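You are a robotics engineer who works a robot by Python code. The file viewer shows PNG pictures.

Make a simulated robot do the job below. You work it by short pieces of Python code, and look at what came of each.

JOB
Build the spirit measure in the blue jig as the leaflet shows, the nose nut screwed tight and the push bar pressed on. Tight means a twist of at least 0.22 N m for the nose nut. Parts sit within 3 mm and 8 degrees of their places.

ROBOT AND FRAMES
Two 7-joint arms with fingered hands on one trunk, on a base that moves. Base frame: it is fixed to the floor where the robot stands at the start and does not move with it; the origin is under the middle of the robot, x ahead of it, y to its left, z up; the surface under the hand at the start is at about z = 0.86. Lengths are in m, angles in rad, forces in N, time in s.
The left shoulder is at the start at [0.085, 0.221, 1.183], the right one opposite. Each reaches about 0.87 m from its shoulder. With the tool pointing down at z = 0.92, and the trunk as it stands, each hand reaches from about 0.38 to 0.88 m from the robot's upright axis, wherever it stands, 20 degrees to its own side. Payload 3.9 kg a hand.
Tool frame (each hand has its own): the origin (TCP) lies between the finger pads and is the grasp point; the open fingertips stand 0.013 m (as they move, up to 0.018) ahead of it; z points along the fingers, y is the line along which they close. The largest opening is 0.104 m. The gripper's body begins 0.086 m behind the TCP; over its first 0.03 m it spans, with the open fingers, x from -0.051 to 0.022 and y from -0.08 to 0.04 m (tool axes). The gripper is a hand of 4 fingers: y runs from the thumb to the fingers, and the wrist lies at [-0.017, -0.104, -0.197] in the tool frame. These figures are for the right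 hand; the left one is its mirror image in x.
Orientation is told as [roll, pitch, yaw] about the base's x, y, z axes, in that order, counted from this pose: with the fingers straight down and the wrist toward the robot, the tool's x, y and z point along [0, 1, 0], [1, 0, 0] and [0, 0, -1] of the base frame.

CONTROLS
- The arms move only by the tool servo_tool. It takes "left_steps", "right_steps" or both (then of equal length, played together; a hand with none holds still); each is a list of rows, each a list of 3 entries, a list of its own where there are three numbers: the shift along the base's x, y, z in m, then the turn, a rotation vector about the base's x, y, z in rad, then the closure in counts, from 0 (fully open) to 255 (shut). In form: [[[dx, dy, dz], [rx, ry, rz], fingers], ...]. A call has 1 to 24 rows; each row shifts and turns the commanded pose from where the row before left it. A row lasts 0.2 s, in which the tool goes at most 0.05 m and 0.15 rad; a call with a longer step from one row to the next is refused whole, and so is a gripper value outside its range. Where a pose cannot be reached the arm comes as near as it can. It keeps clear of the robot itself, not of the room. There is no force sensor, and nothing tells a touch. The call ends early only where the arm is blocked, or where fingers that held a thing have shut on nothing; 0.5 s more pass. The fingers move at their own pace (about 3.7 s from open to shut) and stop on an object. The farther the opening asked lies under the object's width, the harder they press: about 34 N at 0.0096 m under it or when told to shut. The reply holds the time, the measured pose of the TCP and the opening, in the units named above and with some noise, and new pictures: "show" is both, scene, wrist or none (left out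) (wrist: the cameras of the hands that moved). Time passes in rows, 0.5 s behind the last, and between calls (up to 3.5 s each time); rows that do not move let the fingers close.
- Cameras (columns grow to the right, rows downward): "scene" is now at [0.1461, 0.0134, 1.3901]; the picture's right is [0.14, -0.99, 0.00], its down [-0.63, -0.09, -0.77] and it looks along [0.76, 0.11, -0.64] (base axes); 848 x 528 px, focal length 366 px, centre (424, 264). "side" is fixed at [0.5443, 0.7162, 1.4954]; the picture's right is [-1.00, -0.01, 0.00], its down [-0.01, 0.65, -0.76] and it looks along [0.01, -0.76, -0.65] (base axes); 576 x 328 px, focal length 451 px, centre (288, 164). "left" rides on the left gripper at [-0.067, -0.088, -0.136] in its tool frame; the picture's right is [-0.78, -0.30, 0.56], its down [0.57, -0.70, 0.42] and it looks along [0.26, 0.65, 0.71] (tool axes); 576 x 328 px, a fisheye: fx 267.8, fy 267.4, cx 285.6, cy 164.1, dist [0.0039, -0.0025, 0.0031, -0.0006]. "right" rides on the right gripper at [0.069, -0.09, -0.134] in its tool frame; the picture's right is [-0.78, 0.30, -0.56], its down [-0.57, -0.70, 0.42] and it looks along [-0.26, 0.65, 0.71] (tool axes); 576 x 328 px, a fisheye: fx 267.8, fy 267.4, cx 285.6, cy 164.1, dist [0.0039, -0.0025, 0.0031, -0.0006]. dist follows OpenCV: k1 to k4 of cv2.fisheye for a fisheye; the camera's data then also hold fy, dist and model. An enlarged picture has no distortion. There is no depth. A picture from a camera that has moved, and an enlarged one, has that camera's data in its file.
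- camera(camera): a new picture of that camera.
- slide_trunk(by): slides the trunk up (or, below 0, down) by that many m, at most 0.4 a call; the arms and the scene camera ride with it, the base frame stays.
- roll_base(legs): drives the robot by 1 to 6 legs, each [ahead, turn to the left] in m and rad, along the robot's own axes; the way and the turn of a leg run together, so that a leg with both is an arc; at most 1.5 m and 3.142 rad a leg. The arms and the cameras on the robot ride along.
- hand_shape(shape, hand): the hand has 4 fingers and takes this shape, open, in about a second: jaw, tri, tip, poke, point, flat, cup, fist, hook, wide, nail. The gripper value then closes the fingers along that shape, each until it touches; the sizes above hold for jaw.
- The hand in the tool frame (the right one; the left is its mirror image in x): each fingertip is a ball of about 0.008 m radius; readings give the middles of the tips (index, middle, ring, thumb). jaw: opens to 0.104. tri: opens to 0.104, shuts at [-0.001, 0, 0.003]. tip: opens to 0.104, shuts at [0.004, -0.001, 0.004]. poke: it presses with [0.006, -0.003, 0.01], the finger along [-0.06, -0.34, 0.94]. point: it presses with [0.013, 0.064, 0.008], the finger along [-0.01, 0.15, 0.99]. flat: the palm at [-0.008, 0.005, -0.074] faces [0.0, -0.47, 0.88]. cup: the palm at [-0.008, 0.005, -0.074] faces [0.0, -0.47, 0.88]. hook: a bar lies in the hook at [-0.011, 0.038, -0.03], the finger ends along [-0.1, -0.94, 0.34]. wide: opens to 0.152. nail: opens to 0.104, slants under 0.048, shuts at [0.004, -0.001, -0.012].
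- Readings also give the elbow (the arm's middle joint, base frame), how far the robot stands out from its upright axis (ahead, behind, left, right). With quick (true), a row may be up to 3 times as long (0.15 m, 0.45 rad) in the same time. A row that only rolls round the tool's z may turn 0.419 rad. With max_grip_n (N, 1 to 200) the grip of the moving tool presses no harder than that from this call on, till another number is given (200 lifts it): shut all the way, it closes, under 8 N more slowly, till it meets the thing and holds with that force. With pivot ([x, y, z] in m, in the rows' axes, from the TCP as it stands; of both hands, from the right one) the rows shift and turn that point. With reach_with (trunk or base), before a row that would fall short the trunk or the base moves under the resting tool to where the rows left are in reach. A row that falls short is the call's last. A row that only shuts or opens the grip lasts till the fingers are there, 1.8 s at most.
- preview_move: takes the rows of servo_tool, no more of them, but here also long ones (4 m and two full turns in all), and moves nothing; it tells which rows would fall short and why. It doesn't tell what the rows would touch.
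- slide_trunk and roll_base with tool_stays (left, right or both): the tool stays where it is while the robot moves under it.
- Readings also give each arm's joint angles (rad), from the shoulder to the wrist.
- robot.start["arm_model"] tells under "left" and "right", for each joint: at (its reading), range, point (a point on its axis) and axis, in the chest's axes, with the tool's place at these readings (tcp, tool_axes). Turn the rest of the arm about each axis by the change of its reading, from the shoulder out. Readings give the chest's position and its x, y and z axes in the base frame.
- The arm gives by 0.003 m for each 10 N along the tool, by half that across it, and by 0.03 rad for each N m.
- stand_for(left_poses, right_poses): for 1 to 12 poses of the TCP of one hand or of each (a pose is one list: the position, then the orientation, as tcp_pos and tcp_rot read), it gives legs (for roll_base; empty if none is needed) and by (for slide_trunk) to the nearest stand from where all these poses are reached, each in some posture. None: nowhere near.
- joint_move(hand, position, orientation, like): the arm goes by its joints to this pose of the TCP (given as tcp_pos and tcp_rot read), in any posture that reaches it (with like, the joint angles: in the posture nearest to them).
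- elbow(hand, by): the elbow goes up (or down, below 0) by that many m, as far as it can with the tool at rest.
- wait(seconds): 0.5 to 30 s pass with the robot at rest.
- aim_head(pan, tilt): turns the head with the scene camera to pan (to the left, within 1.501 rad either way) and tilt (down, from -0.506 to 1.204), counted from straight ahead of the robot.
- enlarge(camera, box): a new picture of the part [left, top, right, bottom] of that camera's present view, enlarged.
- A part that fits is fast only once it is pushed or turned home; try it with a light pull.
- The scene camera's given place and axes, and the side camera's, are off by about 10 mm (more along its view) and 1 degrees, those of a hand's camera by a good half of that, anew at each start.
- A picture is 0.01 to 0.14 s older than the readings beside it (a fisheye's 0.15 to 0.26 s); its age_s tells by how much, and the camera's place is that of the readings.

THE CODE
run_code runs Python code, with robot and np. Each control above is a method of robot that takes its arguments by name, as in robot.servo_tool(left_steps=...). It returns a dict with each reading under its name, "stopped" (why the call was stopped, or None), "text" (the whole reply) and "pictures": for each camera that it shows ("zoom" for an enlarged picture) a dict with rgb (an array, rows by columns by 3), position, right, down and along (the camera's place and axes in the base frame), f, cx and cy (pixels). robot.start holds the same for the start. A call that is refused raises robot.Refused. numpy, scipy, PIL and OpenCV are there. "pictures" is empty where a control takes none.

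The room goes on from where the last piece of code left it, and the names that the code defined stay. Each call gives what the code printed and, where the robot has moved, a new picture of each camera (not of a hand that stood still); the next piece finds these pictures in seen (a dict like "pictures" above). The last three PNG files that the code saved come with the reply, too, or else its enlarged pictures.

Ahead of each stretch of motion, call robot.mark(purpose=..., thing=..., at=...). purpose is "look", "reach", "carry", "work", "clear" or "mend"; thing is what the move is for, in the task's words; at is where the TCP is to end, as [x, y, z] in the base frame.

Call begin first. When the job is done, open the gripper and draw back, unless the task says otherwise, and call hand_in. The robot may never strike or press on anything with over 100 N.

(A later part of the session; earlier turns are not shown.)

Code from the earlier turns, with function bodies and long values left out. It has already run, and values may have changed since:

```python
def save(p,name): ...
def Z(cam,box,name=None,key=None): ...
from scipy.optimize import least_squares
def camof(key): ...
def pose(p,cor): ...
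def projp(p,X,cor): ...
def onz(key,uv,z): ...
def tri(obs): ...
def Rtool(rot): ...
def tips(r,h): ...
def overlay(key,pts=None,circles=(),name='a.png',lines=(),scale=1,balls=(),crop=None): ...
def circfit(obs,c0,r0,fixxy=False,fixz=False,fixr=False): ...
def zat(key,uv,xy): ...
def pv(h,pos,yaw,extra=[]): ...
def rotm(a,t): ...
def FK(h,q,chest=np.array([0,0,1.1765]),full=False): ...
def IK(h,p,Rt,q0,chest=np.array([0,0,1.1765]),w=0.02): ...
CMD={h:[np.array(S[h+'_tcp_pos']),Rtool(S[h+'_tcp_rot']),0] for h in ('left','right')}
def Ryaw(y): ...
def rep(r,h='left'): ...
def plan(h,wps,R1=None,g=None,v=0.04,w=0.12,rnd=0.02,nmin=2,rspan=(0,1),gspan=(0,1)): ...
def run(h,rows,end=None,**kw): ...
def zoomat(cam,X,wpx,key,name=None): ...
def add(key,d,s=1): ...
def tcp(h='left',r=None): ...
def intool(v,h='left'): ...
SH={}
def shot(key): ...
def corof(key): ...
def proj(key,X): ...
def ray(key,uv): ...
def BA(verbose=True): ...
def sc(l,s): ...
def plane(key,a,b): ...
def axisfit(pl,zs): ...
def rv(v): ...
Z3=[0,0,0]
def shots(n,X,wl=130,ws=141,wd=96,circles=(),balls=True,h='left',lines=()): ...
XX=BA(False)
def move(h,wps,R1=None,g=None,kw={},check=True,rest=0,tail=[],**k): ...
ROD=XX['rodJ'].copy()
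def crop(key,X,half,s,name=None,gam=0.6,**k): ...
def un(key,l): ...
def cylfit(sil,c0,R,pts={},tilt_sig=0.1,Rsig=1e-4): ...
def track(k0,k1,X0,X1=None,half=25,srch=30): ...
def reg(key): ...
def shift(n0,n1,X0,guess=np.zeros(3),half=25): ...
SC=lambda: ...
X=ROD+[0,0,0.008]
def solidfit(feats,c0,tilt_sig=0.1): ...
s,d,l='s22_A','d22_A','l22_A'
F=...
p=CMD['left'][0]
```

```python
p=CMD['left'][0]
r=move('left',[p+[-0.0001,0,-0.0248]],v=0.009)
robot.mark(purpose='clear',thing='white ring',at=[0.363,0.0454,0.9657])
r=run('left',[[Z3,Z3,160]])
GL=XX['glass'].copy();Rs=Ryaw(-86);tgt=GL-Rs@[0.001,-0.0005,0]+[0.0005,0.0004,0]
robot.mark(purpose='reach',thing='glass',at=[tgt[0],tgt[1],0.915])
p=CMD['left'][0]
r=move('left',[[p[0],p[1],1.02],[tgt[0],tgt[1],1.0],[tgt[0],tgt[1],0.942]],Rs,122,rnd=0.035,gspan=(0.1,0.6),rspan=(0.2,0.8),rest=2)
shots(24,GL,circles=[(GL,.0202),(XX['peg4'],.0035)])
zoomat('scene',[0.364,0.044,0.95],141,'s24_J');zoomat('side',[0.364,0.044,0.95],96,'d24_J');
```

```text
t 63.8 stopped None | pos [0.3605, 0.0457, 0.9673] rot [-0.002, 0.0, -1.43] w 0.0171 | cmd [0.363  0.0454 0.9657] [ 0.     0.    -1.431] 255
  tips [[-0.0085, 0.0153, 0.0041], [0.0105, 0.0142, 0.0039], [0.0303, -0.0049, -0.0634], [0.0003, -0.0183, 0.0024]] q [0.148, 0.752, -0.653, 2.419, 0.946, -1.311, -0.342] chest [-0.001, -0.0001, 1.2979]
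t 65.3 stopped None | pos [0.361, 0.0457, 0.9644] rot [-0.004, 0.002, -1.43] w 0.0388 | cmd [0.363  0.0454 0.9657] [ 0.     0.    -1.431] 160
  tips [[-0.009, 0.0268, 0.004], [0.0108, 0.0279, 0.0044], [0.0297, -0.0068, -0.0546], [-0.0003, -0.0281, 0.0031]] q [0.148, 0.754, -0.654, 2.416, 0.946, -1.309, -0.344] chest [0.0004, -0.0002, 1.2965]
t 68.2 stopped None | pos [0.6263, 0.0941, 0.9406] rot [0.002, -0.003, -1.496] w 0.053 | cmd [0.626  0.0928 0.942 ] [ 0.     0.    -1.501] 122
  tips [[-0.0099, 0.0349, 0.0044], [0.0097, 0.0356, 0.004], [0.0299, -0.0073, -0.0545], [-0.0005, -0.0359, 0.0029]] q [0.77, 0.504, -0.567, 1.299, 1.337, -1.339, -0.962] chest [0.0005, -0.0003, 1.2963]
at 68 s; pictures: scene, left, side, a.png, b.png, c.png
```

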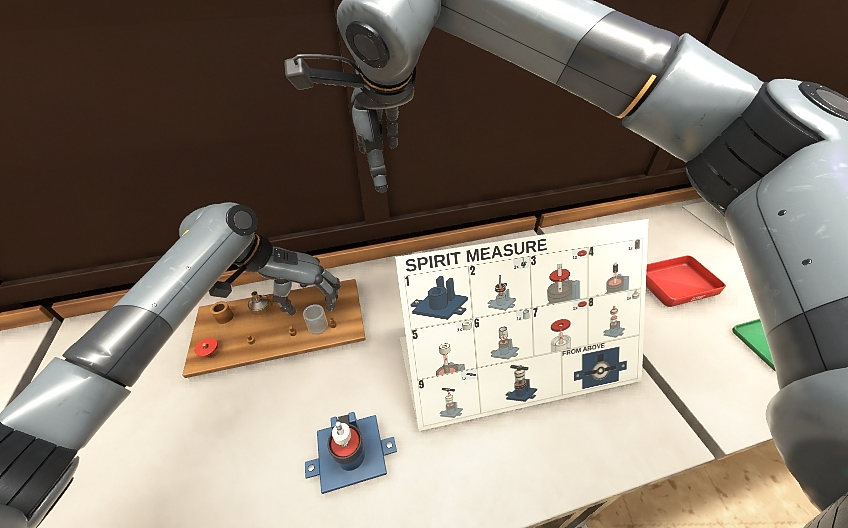

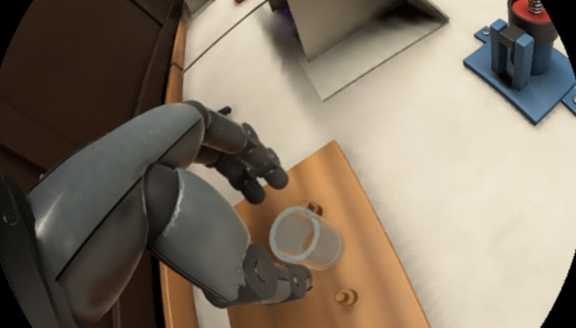

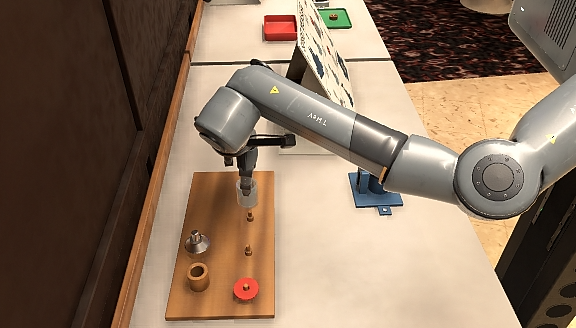

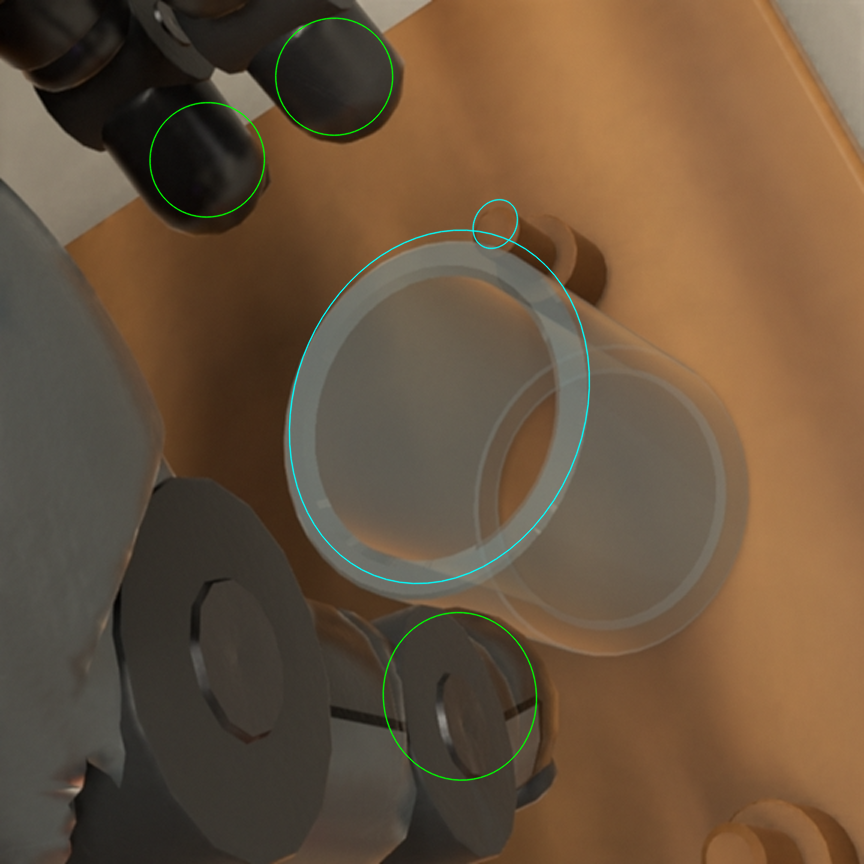

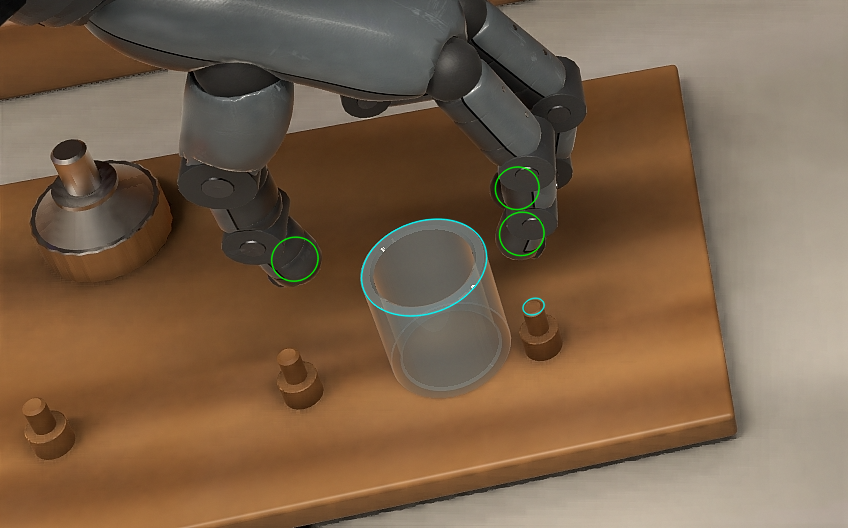

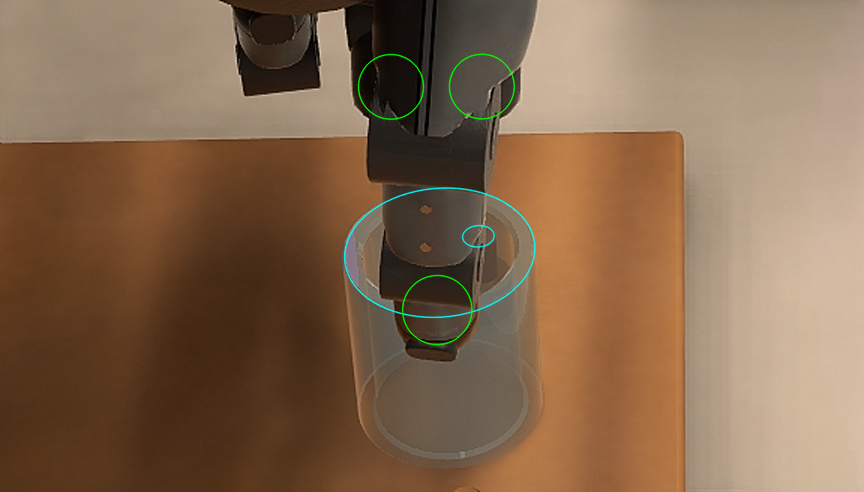

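```python
p=CMD['left'][0]
r=move('left',[p+[0,0.0002,-0.0255]],v=0.01,rest=1,tail=[255],kw=dict(max_grip_n=7))
shots(25,GL,circles=[(GL,.0202),([GL[0],GL[1],.874],.0202)],balls=False)
overlay('s24_J',circles=[([ROD[0],ROD[1],0.9635],.012),([ROD[0],ROD[1],0.926],.0205)],name='c.png');
```

```text
t 71.0 stopped None | pos [0.6257, 0.0922, 0.9165] rot [0.004, -0.003, -1.496] w 0.0336 | cmd [0.626  0.093  0.9165] [ 0.     0.    -1.501] 255
  tips [[-0.0084, 0.0236, 0.0042], [0.011, 0.0238, 0.004], [0.0297, -0.008, -0.0595], [0.0001, -0.0264, 0.0028]] q [0.757, 0.48, -0.581, 1.246, 1.326, -1.304, -1.007] chest [0.0005, -0.0003, 1.2963]
at 71 s; pictures: scene, left, side, a.png, b.png, c.png
```

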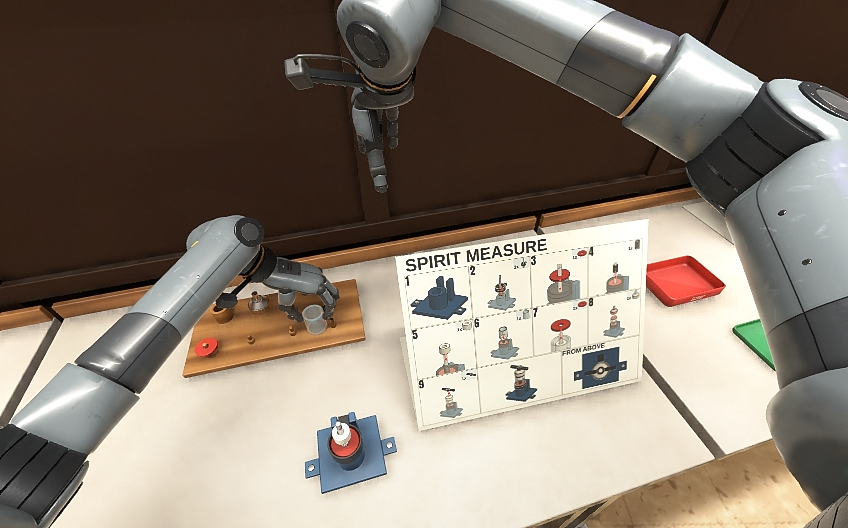

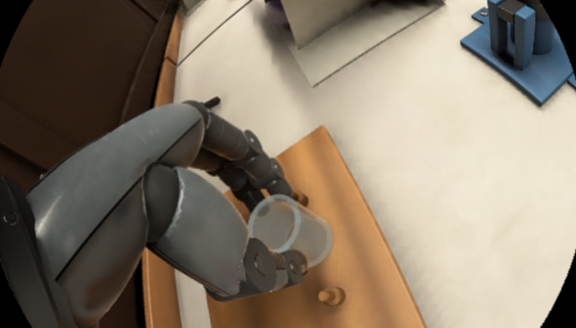

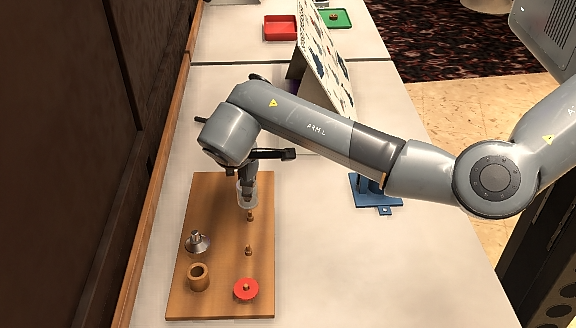

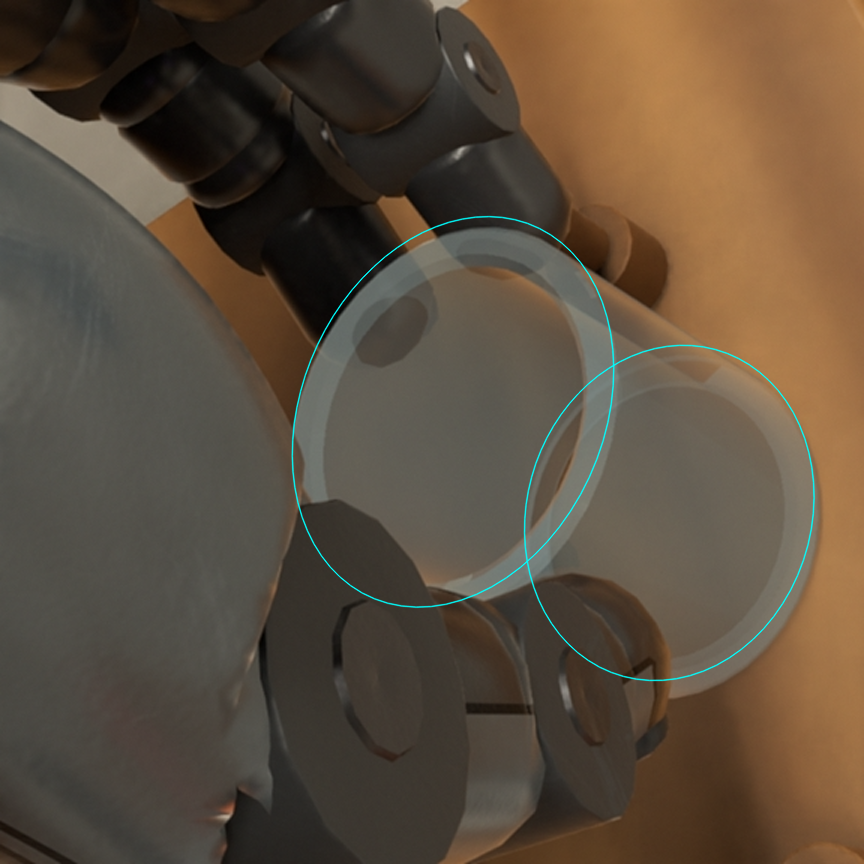

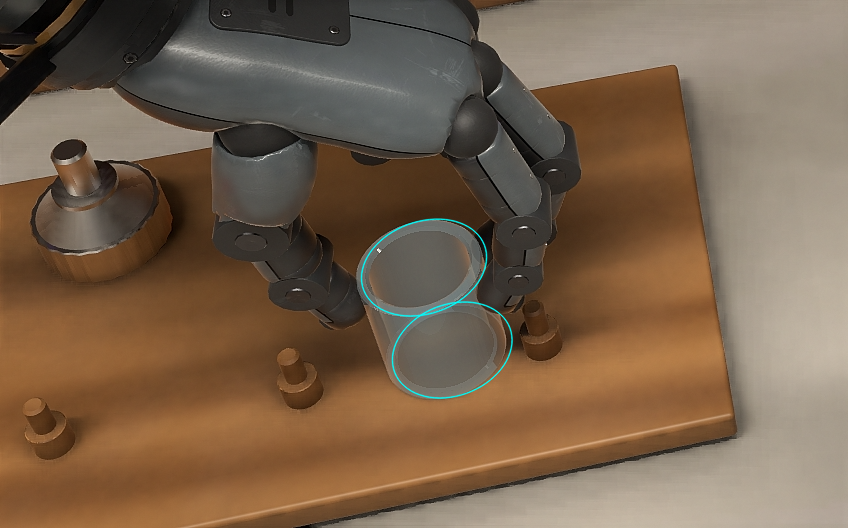

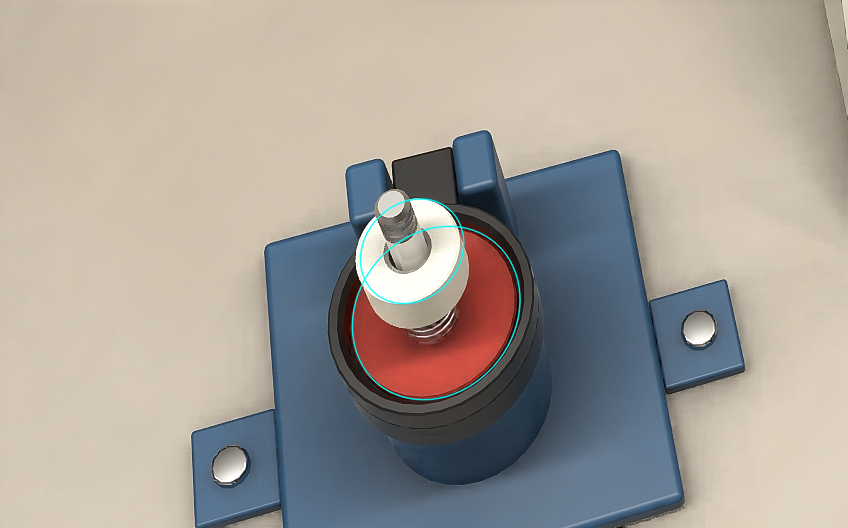

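```python
robot.mark(purpose='carry',thing='glass',at=[0.3626,0.045,0.968])
p=CMD['left'][0]
r=move('left',[[p[0],p[1],1.0],[0.46,0.063,1.056],[0.3634,0.0448,1.056],[0.3634,0.0448,0.980]],rnd=0.035,rest=2,v=0.032)
SC=lambda: [(intool([.001,-.001,-.003]),.0202),(intool([.001,-.001,.042]),.0202),([ROD[0],ROD[1],.931],.0247)]
shots(26,[ROD[0],ROD[1],0.955],circles=SC(),balls=False)
print(reg('s26_A'))
X=[ROD[0],ROD[1],0.955]
crop('s26_A',X,160,3,'b.png');crop('d26_A',X,120,4,'c.png');
```

```text
t 75.0 stopped None | pos [0.3635, 0.0462, 0.9786] rot [-0.002, 0.0, -1.505] w 0.0334 | cmd [0.3634 0.0448 0.98  ] [ 0.     0.    -1.501] 255
  tips [[-0.009, 0.0231, 0.0038], [0.011, 0.0238, 0.004], [0.0309, -0.0045, -0.0641], [0.0013, -0.0262, 0.0027]] q [0.197, 0.77, -0.627, 2.421, 1.045, -1.344, -0.389] chest [0.0005, -0.0002, 1.2961]
(array([0.1, 0.9]), 0.95)
at 75 s; pictures: scene, left, side, a.png, b.png, c.png
```

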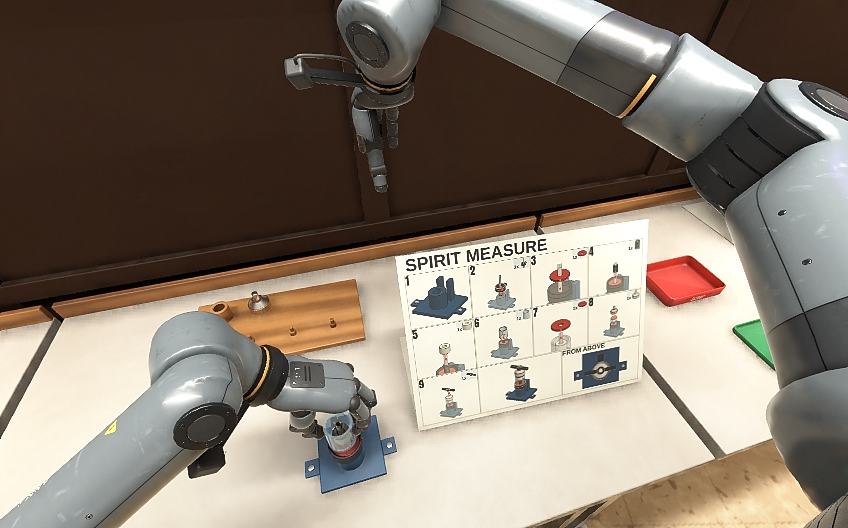

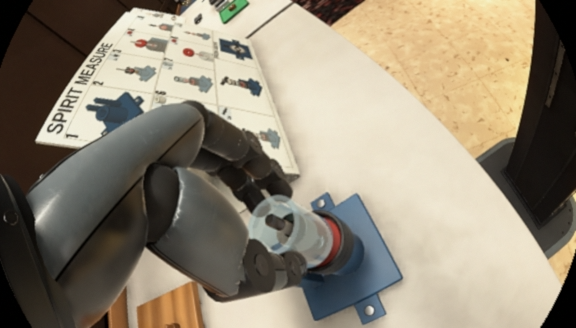

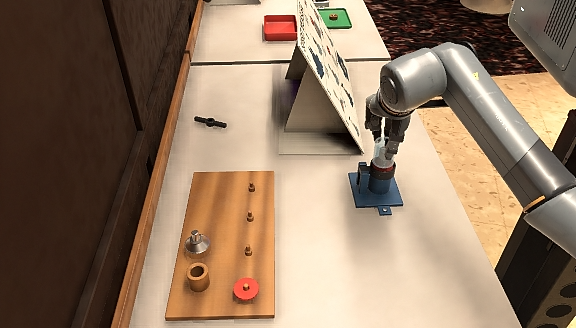

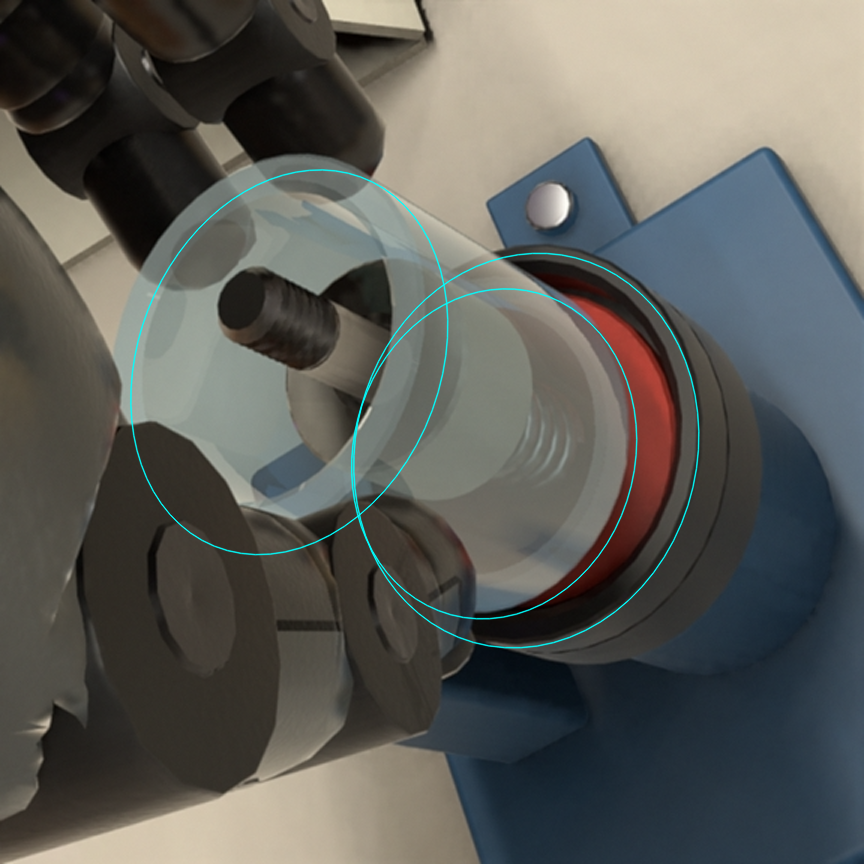

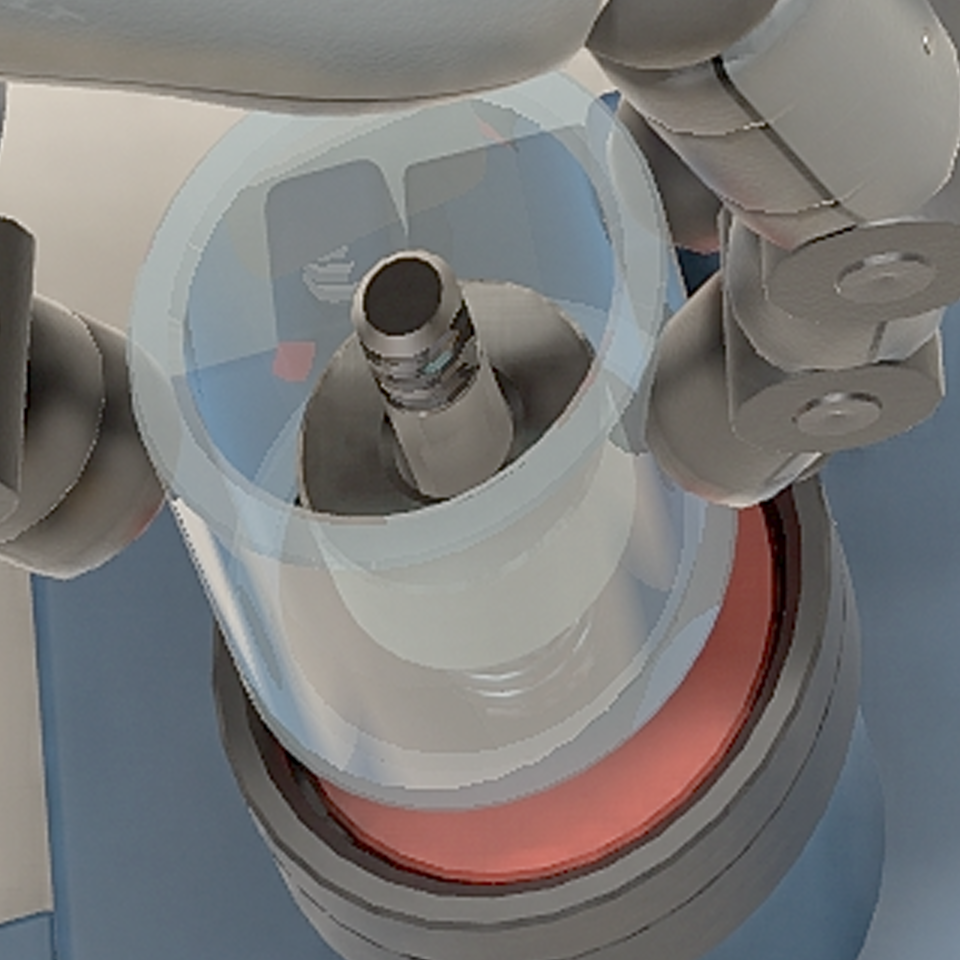

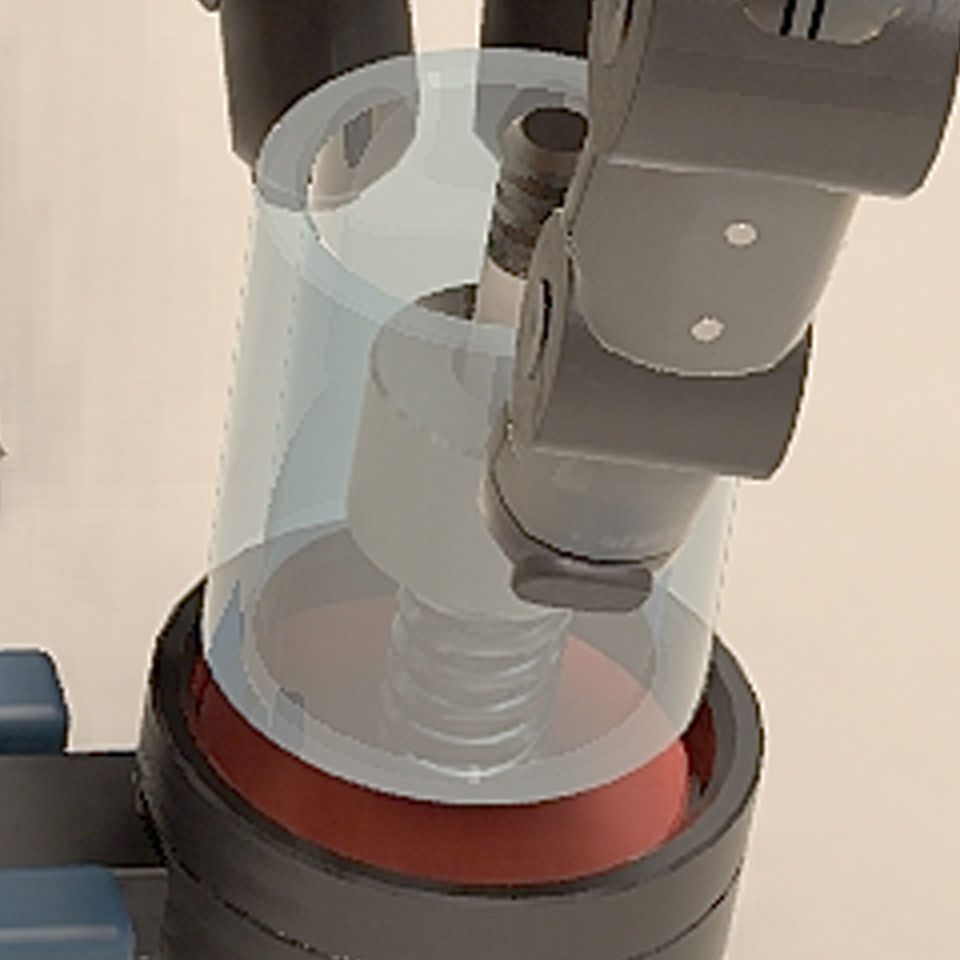

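```python
s,d='s26_A','d26_A'
g=solidfit([(s,.0452,.0202,un(s,[(130,350),(240,115),(668,270),(350,570),(560,75)])),(s,0,.0202,un(s,[(440,811),(300,762),(620,750),(735,560),(700,660)])),
(d,.0452,.0202,un(d,[(254,190),(470,48),(340,72),(500,355)])),(d,0,.0202,un(d,[(203,630),(480,804),(300,757),(650,760),(712,670)]))],[.3626,.046,.937]);print(g)
c=circfit({s:un(s,[(470,922),(245,780),(818,570),(740,790)]),d:un(d,[(158,690),(752,720),(490,897)])},[.3626,.046,.931],.024);print(c)
e=c[:2]-g[:2];print(e)
if np.linalg.norm(e)<0.003 and np.hypot(*g[3:5])<0.04:
    p=CMD['left'][0];dz=0.9258-g[2]
    r=move('left',[p+[*e,-0.003],p+[*e,dz-0.0005]],v=0.003,rnd=0.001,rest=1)
    shots(27,[ROD[0],ROD[1],0.955],circles=[([c[0],c[1],.971],.0202)],balls=False)
```

```text
resid mm [-0.2  0.6  0.2  0.  -0.  -0.4 -0.1 -0.   0.1  0.2 -0.4  0.   0.3  0.   0.   0.3  0.1  0.3  0.4  0.1 -0. ]
[ 0.3632  0.0479  0.9399  0.0414 -0.0123]
[0.3618 0.0463 0.9319 0.0242]
[-0.0014 -0.0016]
at 75 s; pictures: none, as the robot has not moved
```

```python
l='l26_A'
print(tri({s:un(s,[(402,293)])[0],d:un(d,[(555,130)])[0]}))
def regl(key,pairs):
    sh=shot(key)
    def res(x):
        SH[sh]=x;return np.r_[np.concatenate([(proj(key,X)-uv)/1.5 for X,uv in pairs]),x/np.array([.0012]*3+[.004]*3)]
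    o=least_squares(res,np.zeros(6),x_scale=0.001);SH[sh]=o.x;return o.x,o.fun[:-6].round(1)
print(regl(l,[(ROD,(243/1.5,299/1.5)),(XX['bolt2'],(549/1.5,205/1.5))]))
Rg=.0204
g=solidfit([(s,.0452,Rg,un(s,[(130,350),(240,115),(668,270),(350,570),(560,75)])),(s,0,Rg,un(s,[(440,811),(300,762),(620,750),(735,560),(700,660)])),
(d,.0452,Rg,un(d,[(254,190),(470,48),(340,72),(500,355)])),(d,0,Rg,un(d,[(203,630),(480,804),(300,757),(650,760),(712,670)])),
(l,.0452,Rg,sc([(303,154),(114,350),(190,205)],1.5)),(l,0,Rg,sc([(629,435),(485,612),(590,550)],1.5))],[.3626,.046,.937]);print(g)
a=np.r_[g[3:5],1]
cc=[(g[:3],Rg),(g[:3]+a*.0452,Rg),([.3623,.046,.9312],.0243)]
crop(s,X,160,3,'b.png',circles=cc);crop(d,X,120,4,'c.png',circles=cc);overlay(l,circles=cc,scale=1.5);
```

```text
[0.3624 0.0462 0.9913]
(array([-0.0005,  0.0006, -0.0006, -0.0008,  0.0024, -0.0003]), array([-0.4,  0.2,  0.6, -0.1]))
resid mm [-0.4  0.3  0.1 -0.3 -0.2 -0.4 -0.3 -0.   0.1  0.2 -0.5 -0.2  0.   0.  -0.3  0.2 -0.2  0.1  0.4 -0.2  0.  -0.2 -0.4  0.1  0.   0.1 -0. ]
[ 0.3634  0.048   0.94    0.0358 -0.0142]
at 75 s; pictures: b.png, c.png, a.png
```

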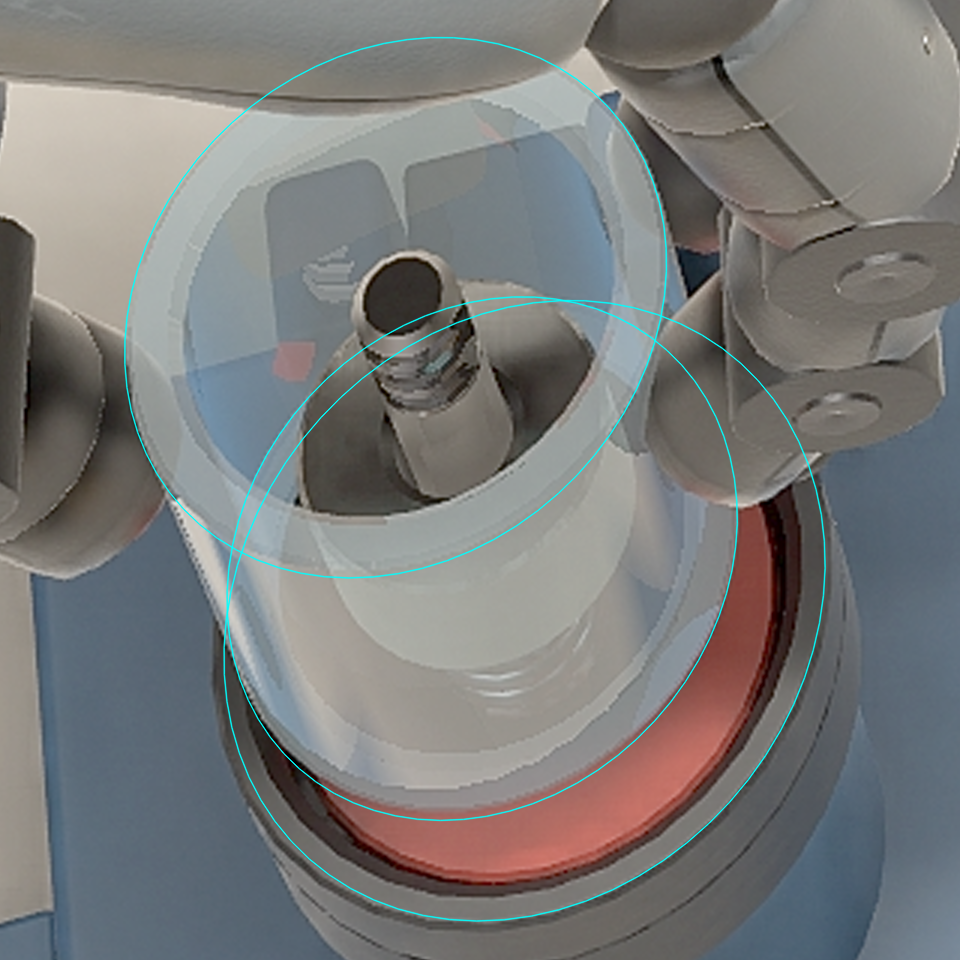

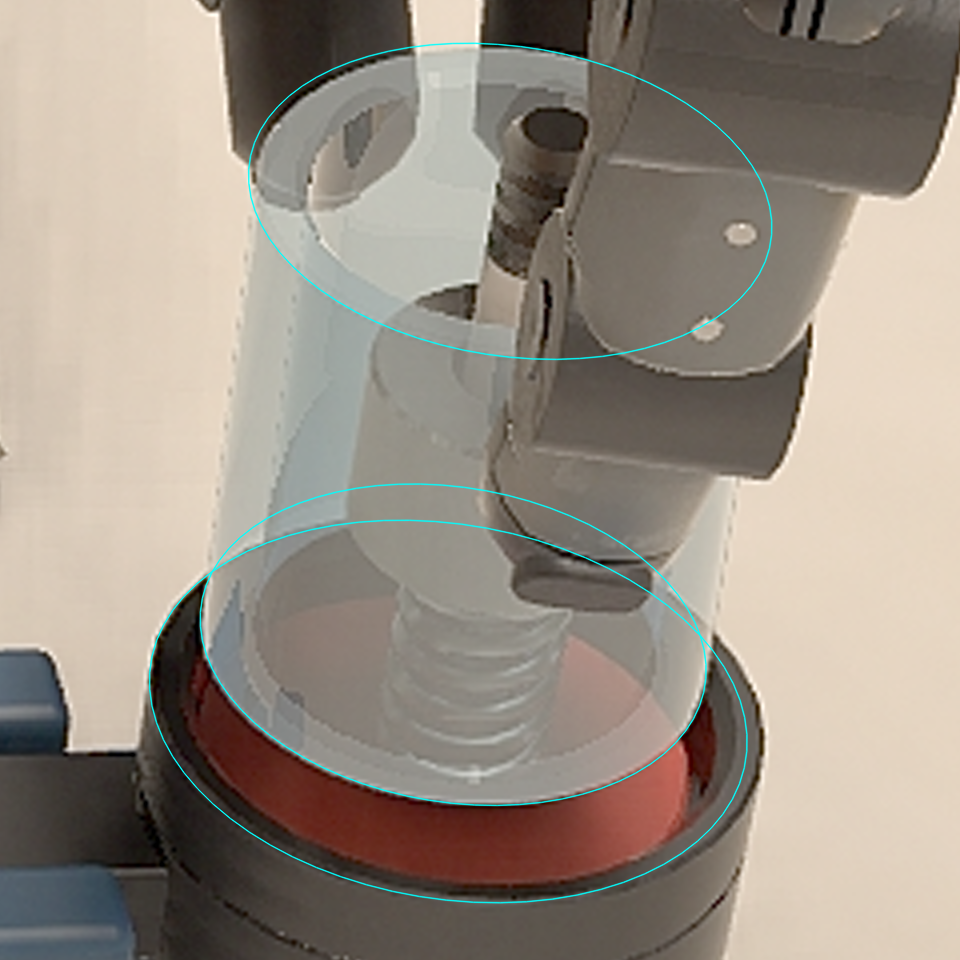

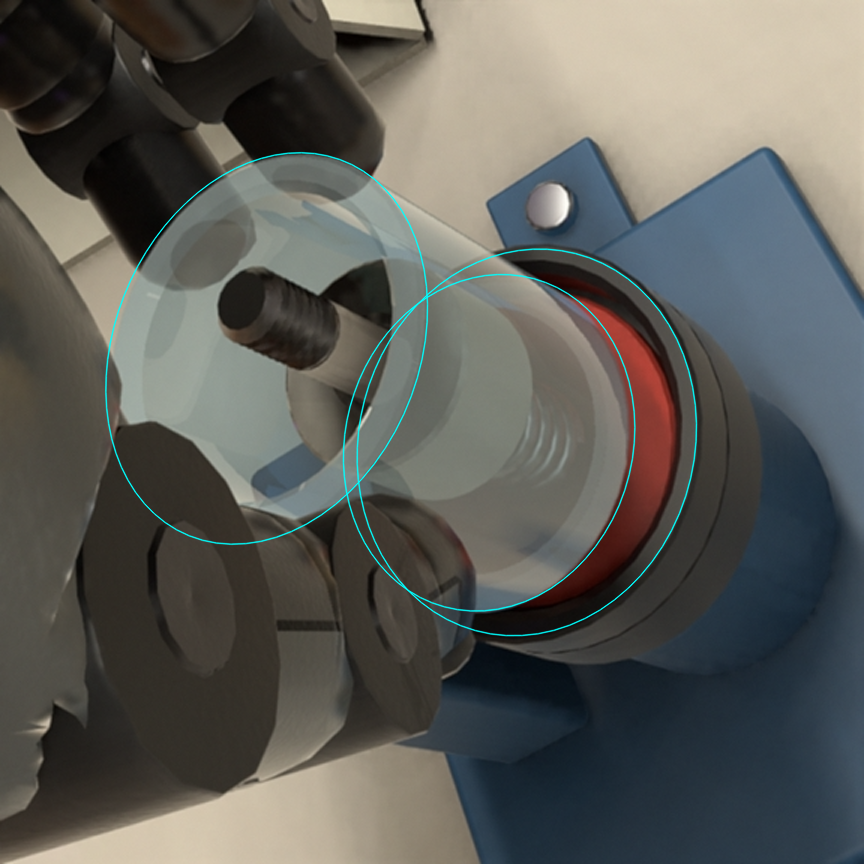

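```python
p=CMD['left'][0];e=[-0.0029,-0.0011]
r=move('left',[p+[*e,-0.005],p+[*e,-0.0137]],rv([-0.012,-0.035,0])@CMD['left'][1],v=0.003,rnd=0.001,rest=1,rspan=(0,0.4))
shots(27,[ROD[0],ROD[1],0.955],balls=False);print(reg('s27_A'))
cc=[([.3619,.0462,.972],.0202),([.3619,.0462,.9268],.0202)]
crop('s27_A',X,160,3,'b.png',circles=cc);crop('d27_A',X,120,4,'c.png',circles=cc);
```

```text
t 76.7 stopped None | pos [0.3596, 0.0425, 0.9668] rot [0.035, -0.014, -1.503] w 0.0335 | cmd [0.3605 0.0437 0.9663] [ 0.034 -0.014 -1.501] 255
  tips [[-0.009, 0.0231, 0.0038], [0.011, 0.0238, 0.004], [0.0309, -0.0045, -0.0641], [0.0013, -0.0269, 0.0031]] q [0.157, 0.773, -0.661, 2.426, 0.972, -1.29, -0.415] chest [0.0002, 0.0, 1.2961]
(array([0.2, 1. ]), 0.95)
at 77 s; pictures: scene, left, side, a.png, b.png, c.png
```

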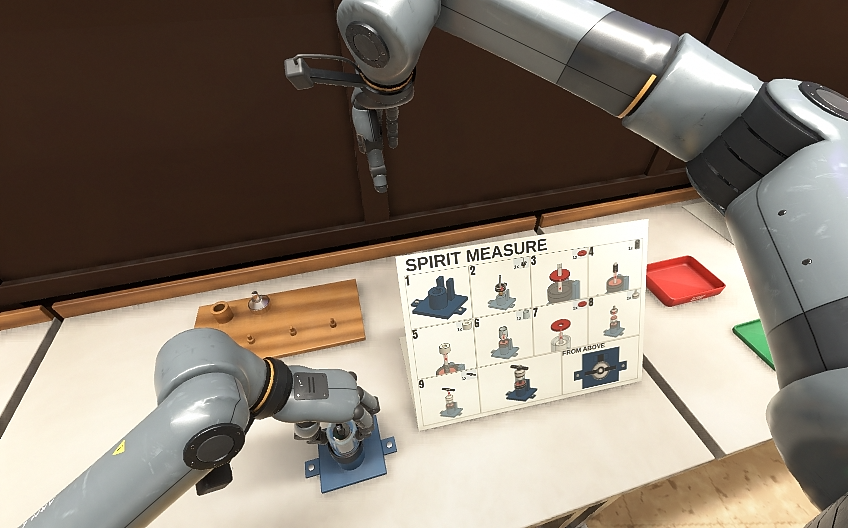

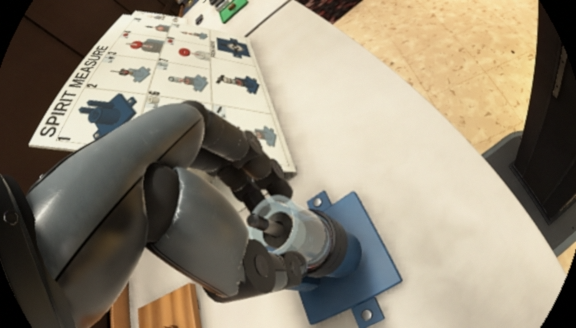

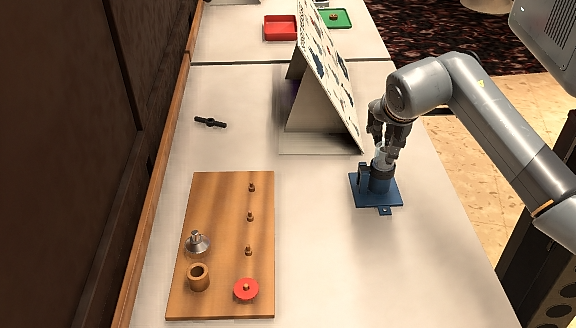

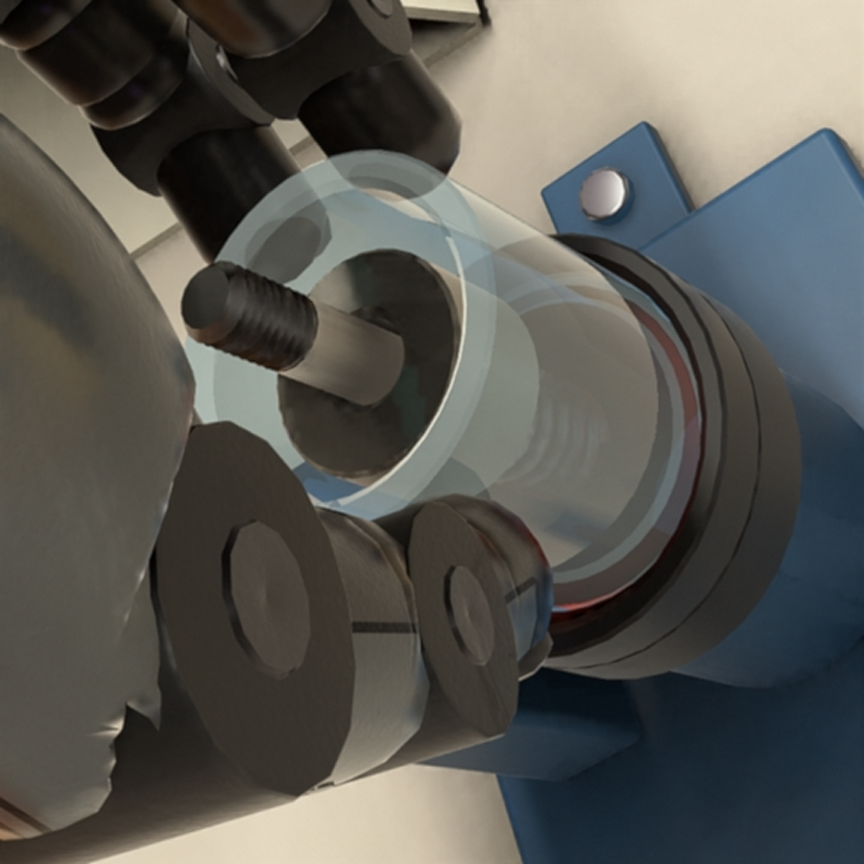

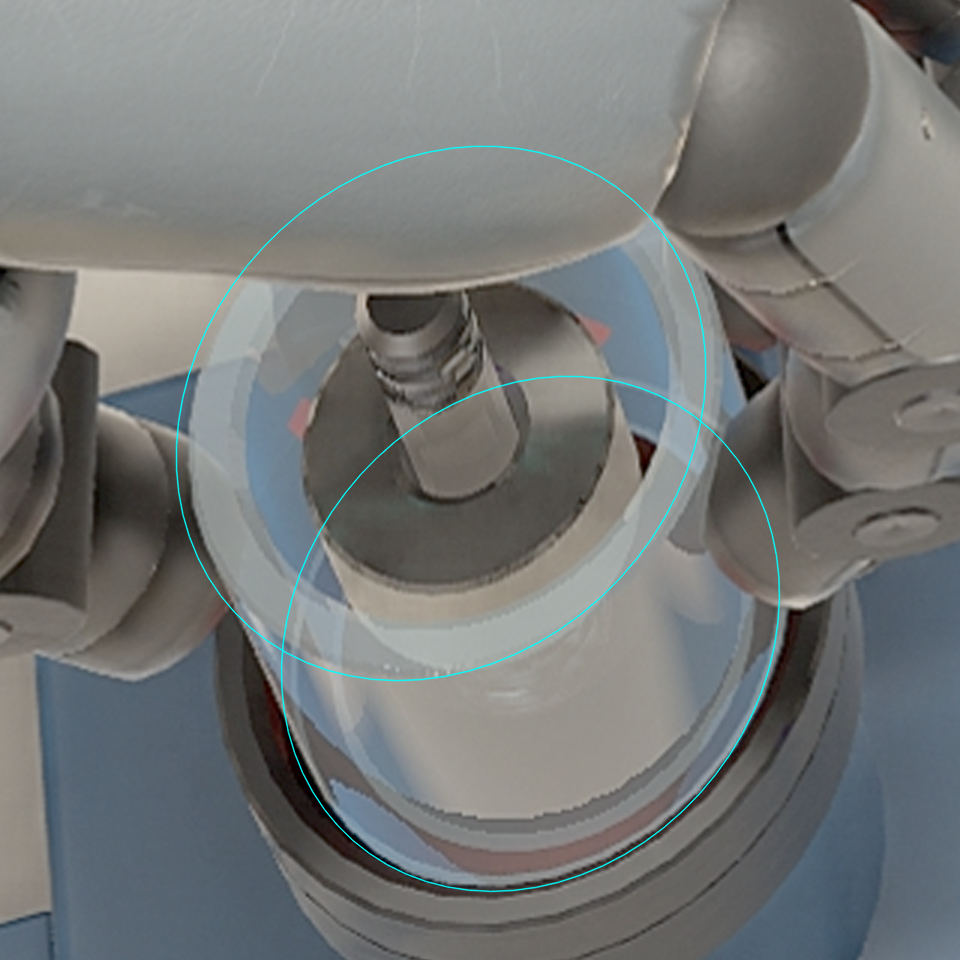

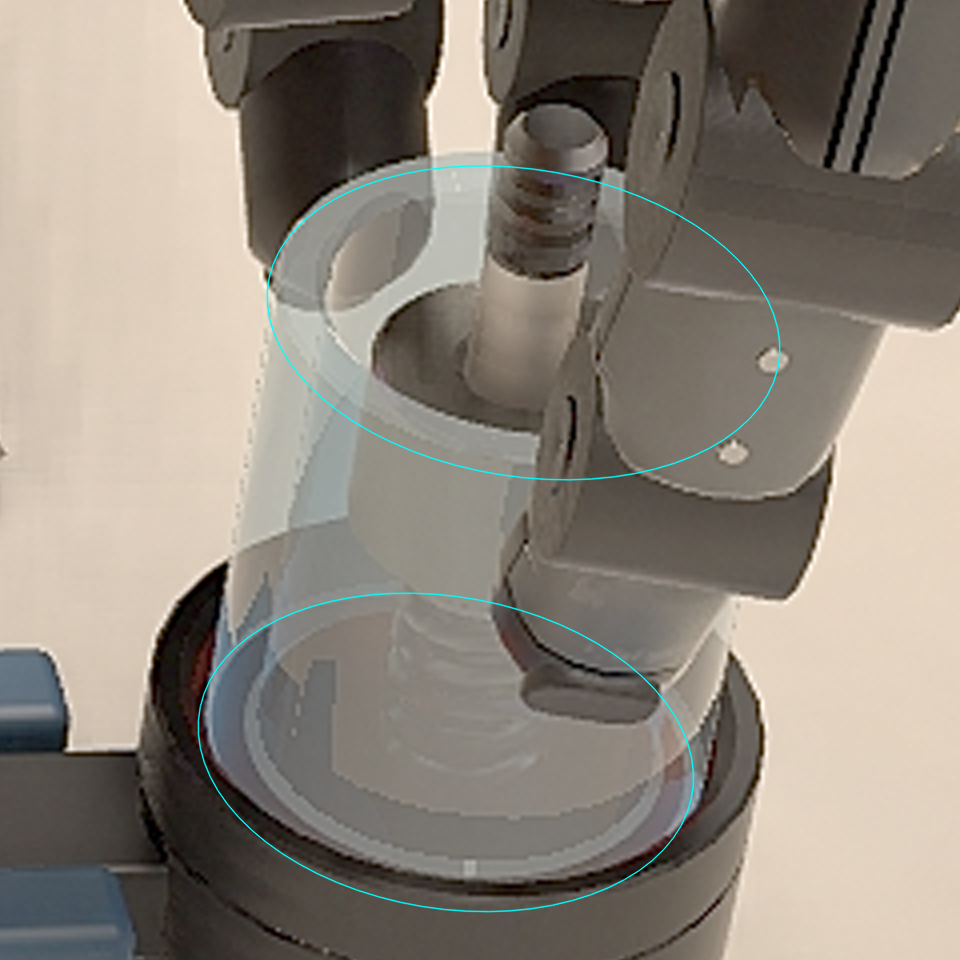

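```python
r=run('left',[[[0,0.0006,-0.0004],Z3,255],[Z3,Z3,124]])
robot.mark(purpose='reach',thing='second red seal',at=[0.6133,0.3012,0.89])
p=CMD['left'][0]
r=move('left',[[p[0]+0.001,p[1],1.022],[0.6133,0.3013,0.975],[0.6133,0.3013,0.912]],Ryaw(-82),124,rnd=0.03,rspan=(0.2,0.8),rest=2)
R1=np.array([.6133,.3016,.8876])
shots(28,R1,circles=[(R1,.0205)])
zoomat('scene',[0.364,0.044,0.95],141,'s28_J');zoomat('side',[0.364,0.044,0.95],96,'d28_J');print(reg('s28_J'))
crop('s28_J',X,160,3,'c.png',circles=cc);
```

```text
t 78.2 stopped None | pos [0.3596, 0.0434, 0.9648] rot [0.033, -0.011, -1.502] w 0.0525 | cmd [0.3605 0.0443 0.9659] [ 0.034 -0.014 -1.501] 124
  tips [[-0.0102, 0.034, 0.0039], [0.0112, 0.0343, 0.0035], [0.03, -0.0069, -0.0558], [0.0004, -0.0364, 0.0024]] q [0.155, 0.773, -0.665, 2.423, 0.97, -1.286, -0.419] chest [0.0005, -0.0002, 1.2961]
t 81.7 stopped None | pos [0.614, 0.3026, 0.91] rot [0.002, 0.0, -1.434] w 0.0527 | cmd [0.6133 0.3013 0.912 ] [ 0.     0.    -1.431] 124
  tips [[-0.0102, 0.034, 0.0039], [0.0112, 0.0343, 0.0035], [0.0301, -0.0068, -0.0553], [0.0004, -0.0364, 0.0024]] q [0.646, 0.728, -0.37, 1.131, 1.477, -1.442, -1.318] chest [0.0006, -0.0001, 1.297]
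(array([0.1, 1.3]), 0.97)
at 82 s; pictures: scene, left, side, a.png, b.png, c.png
```

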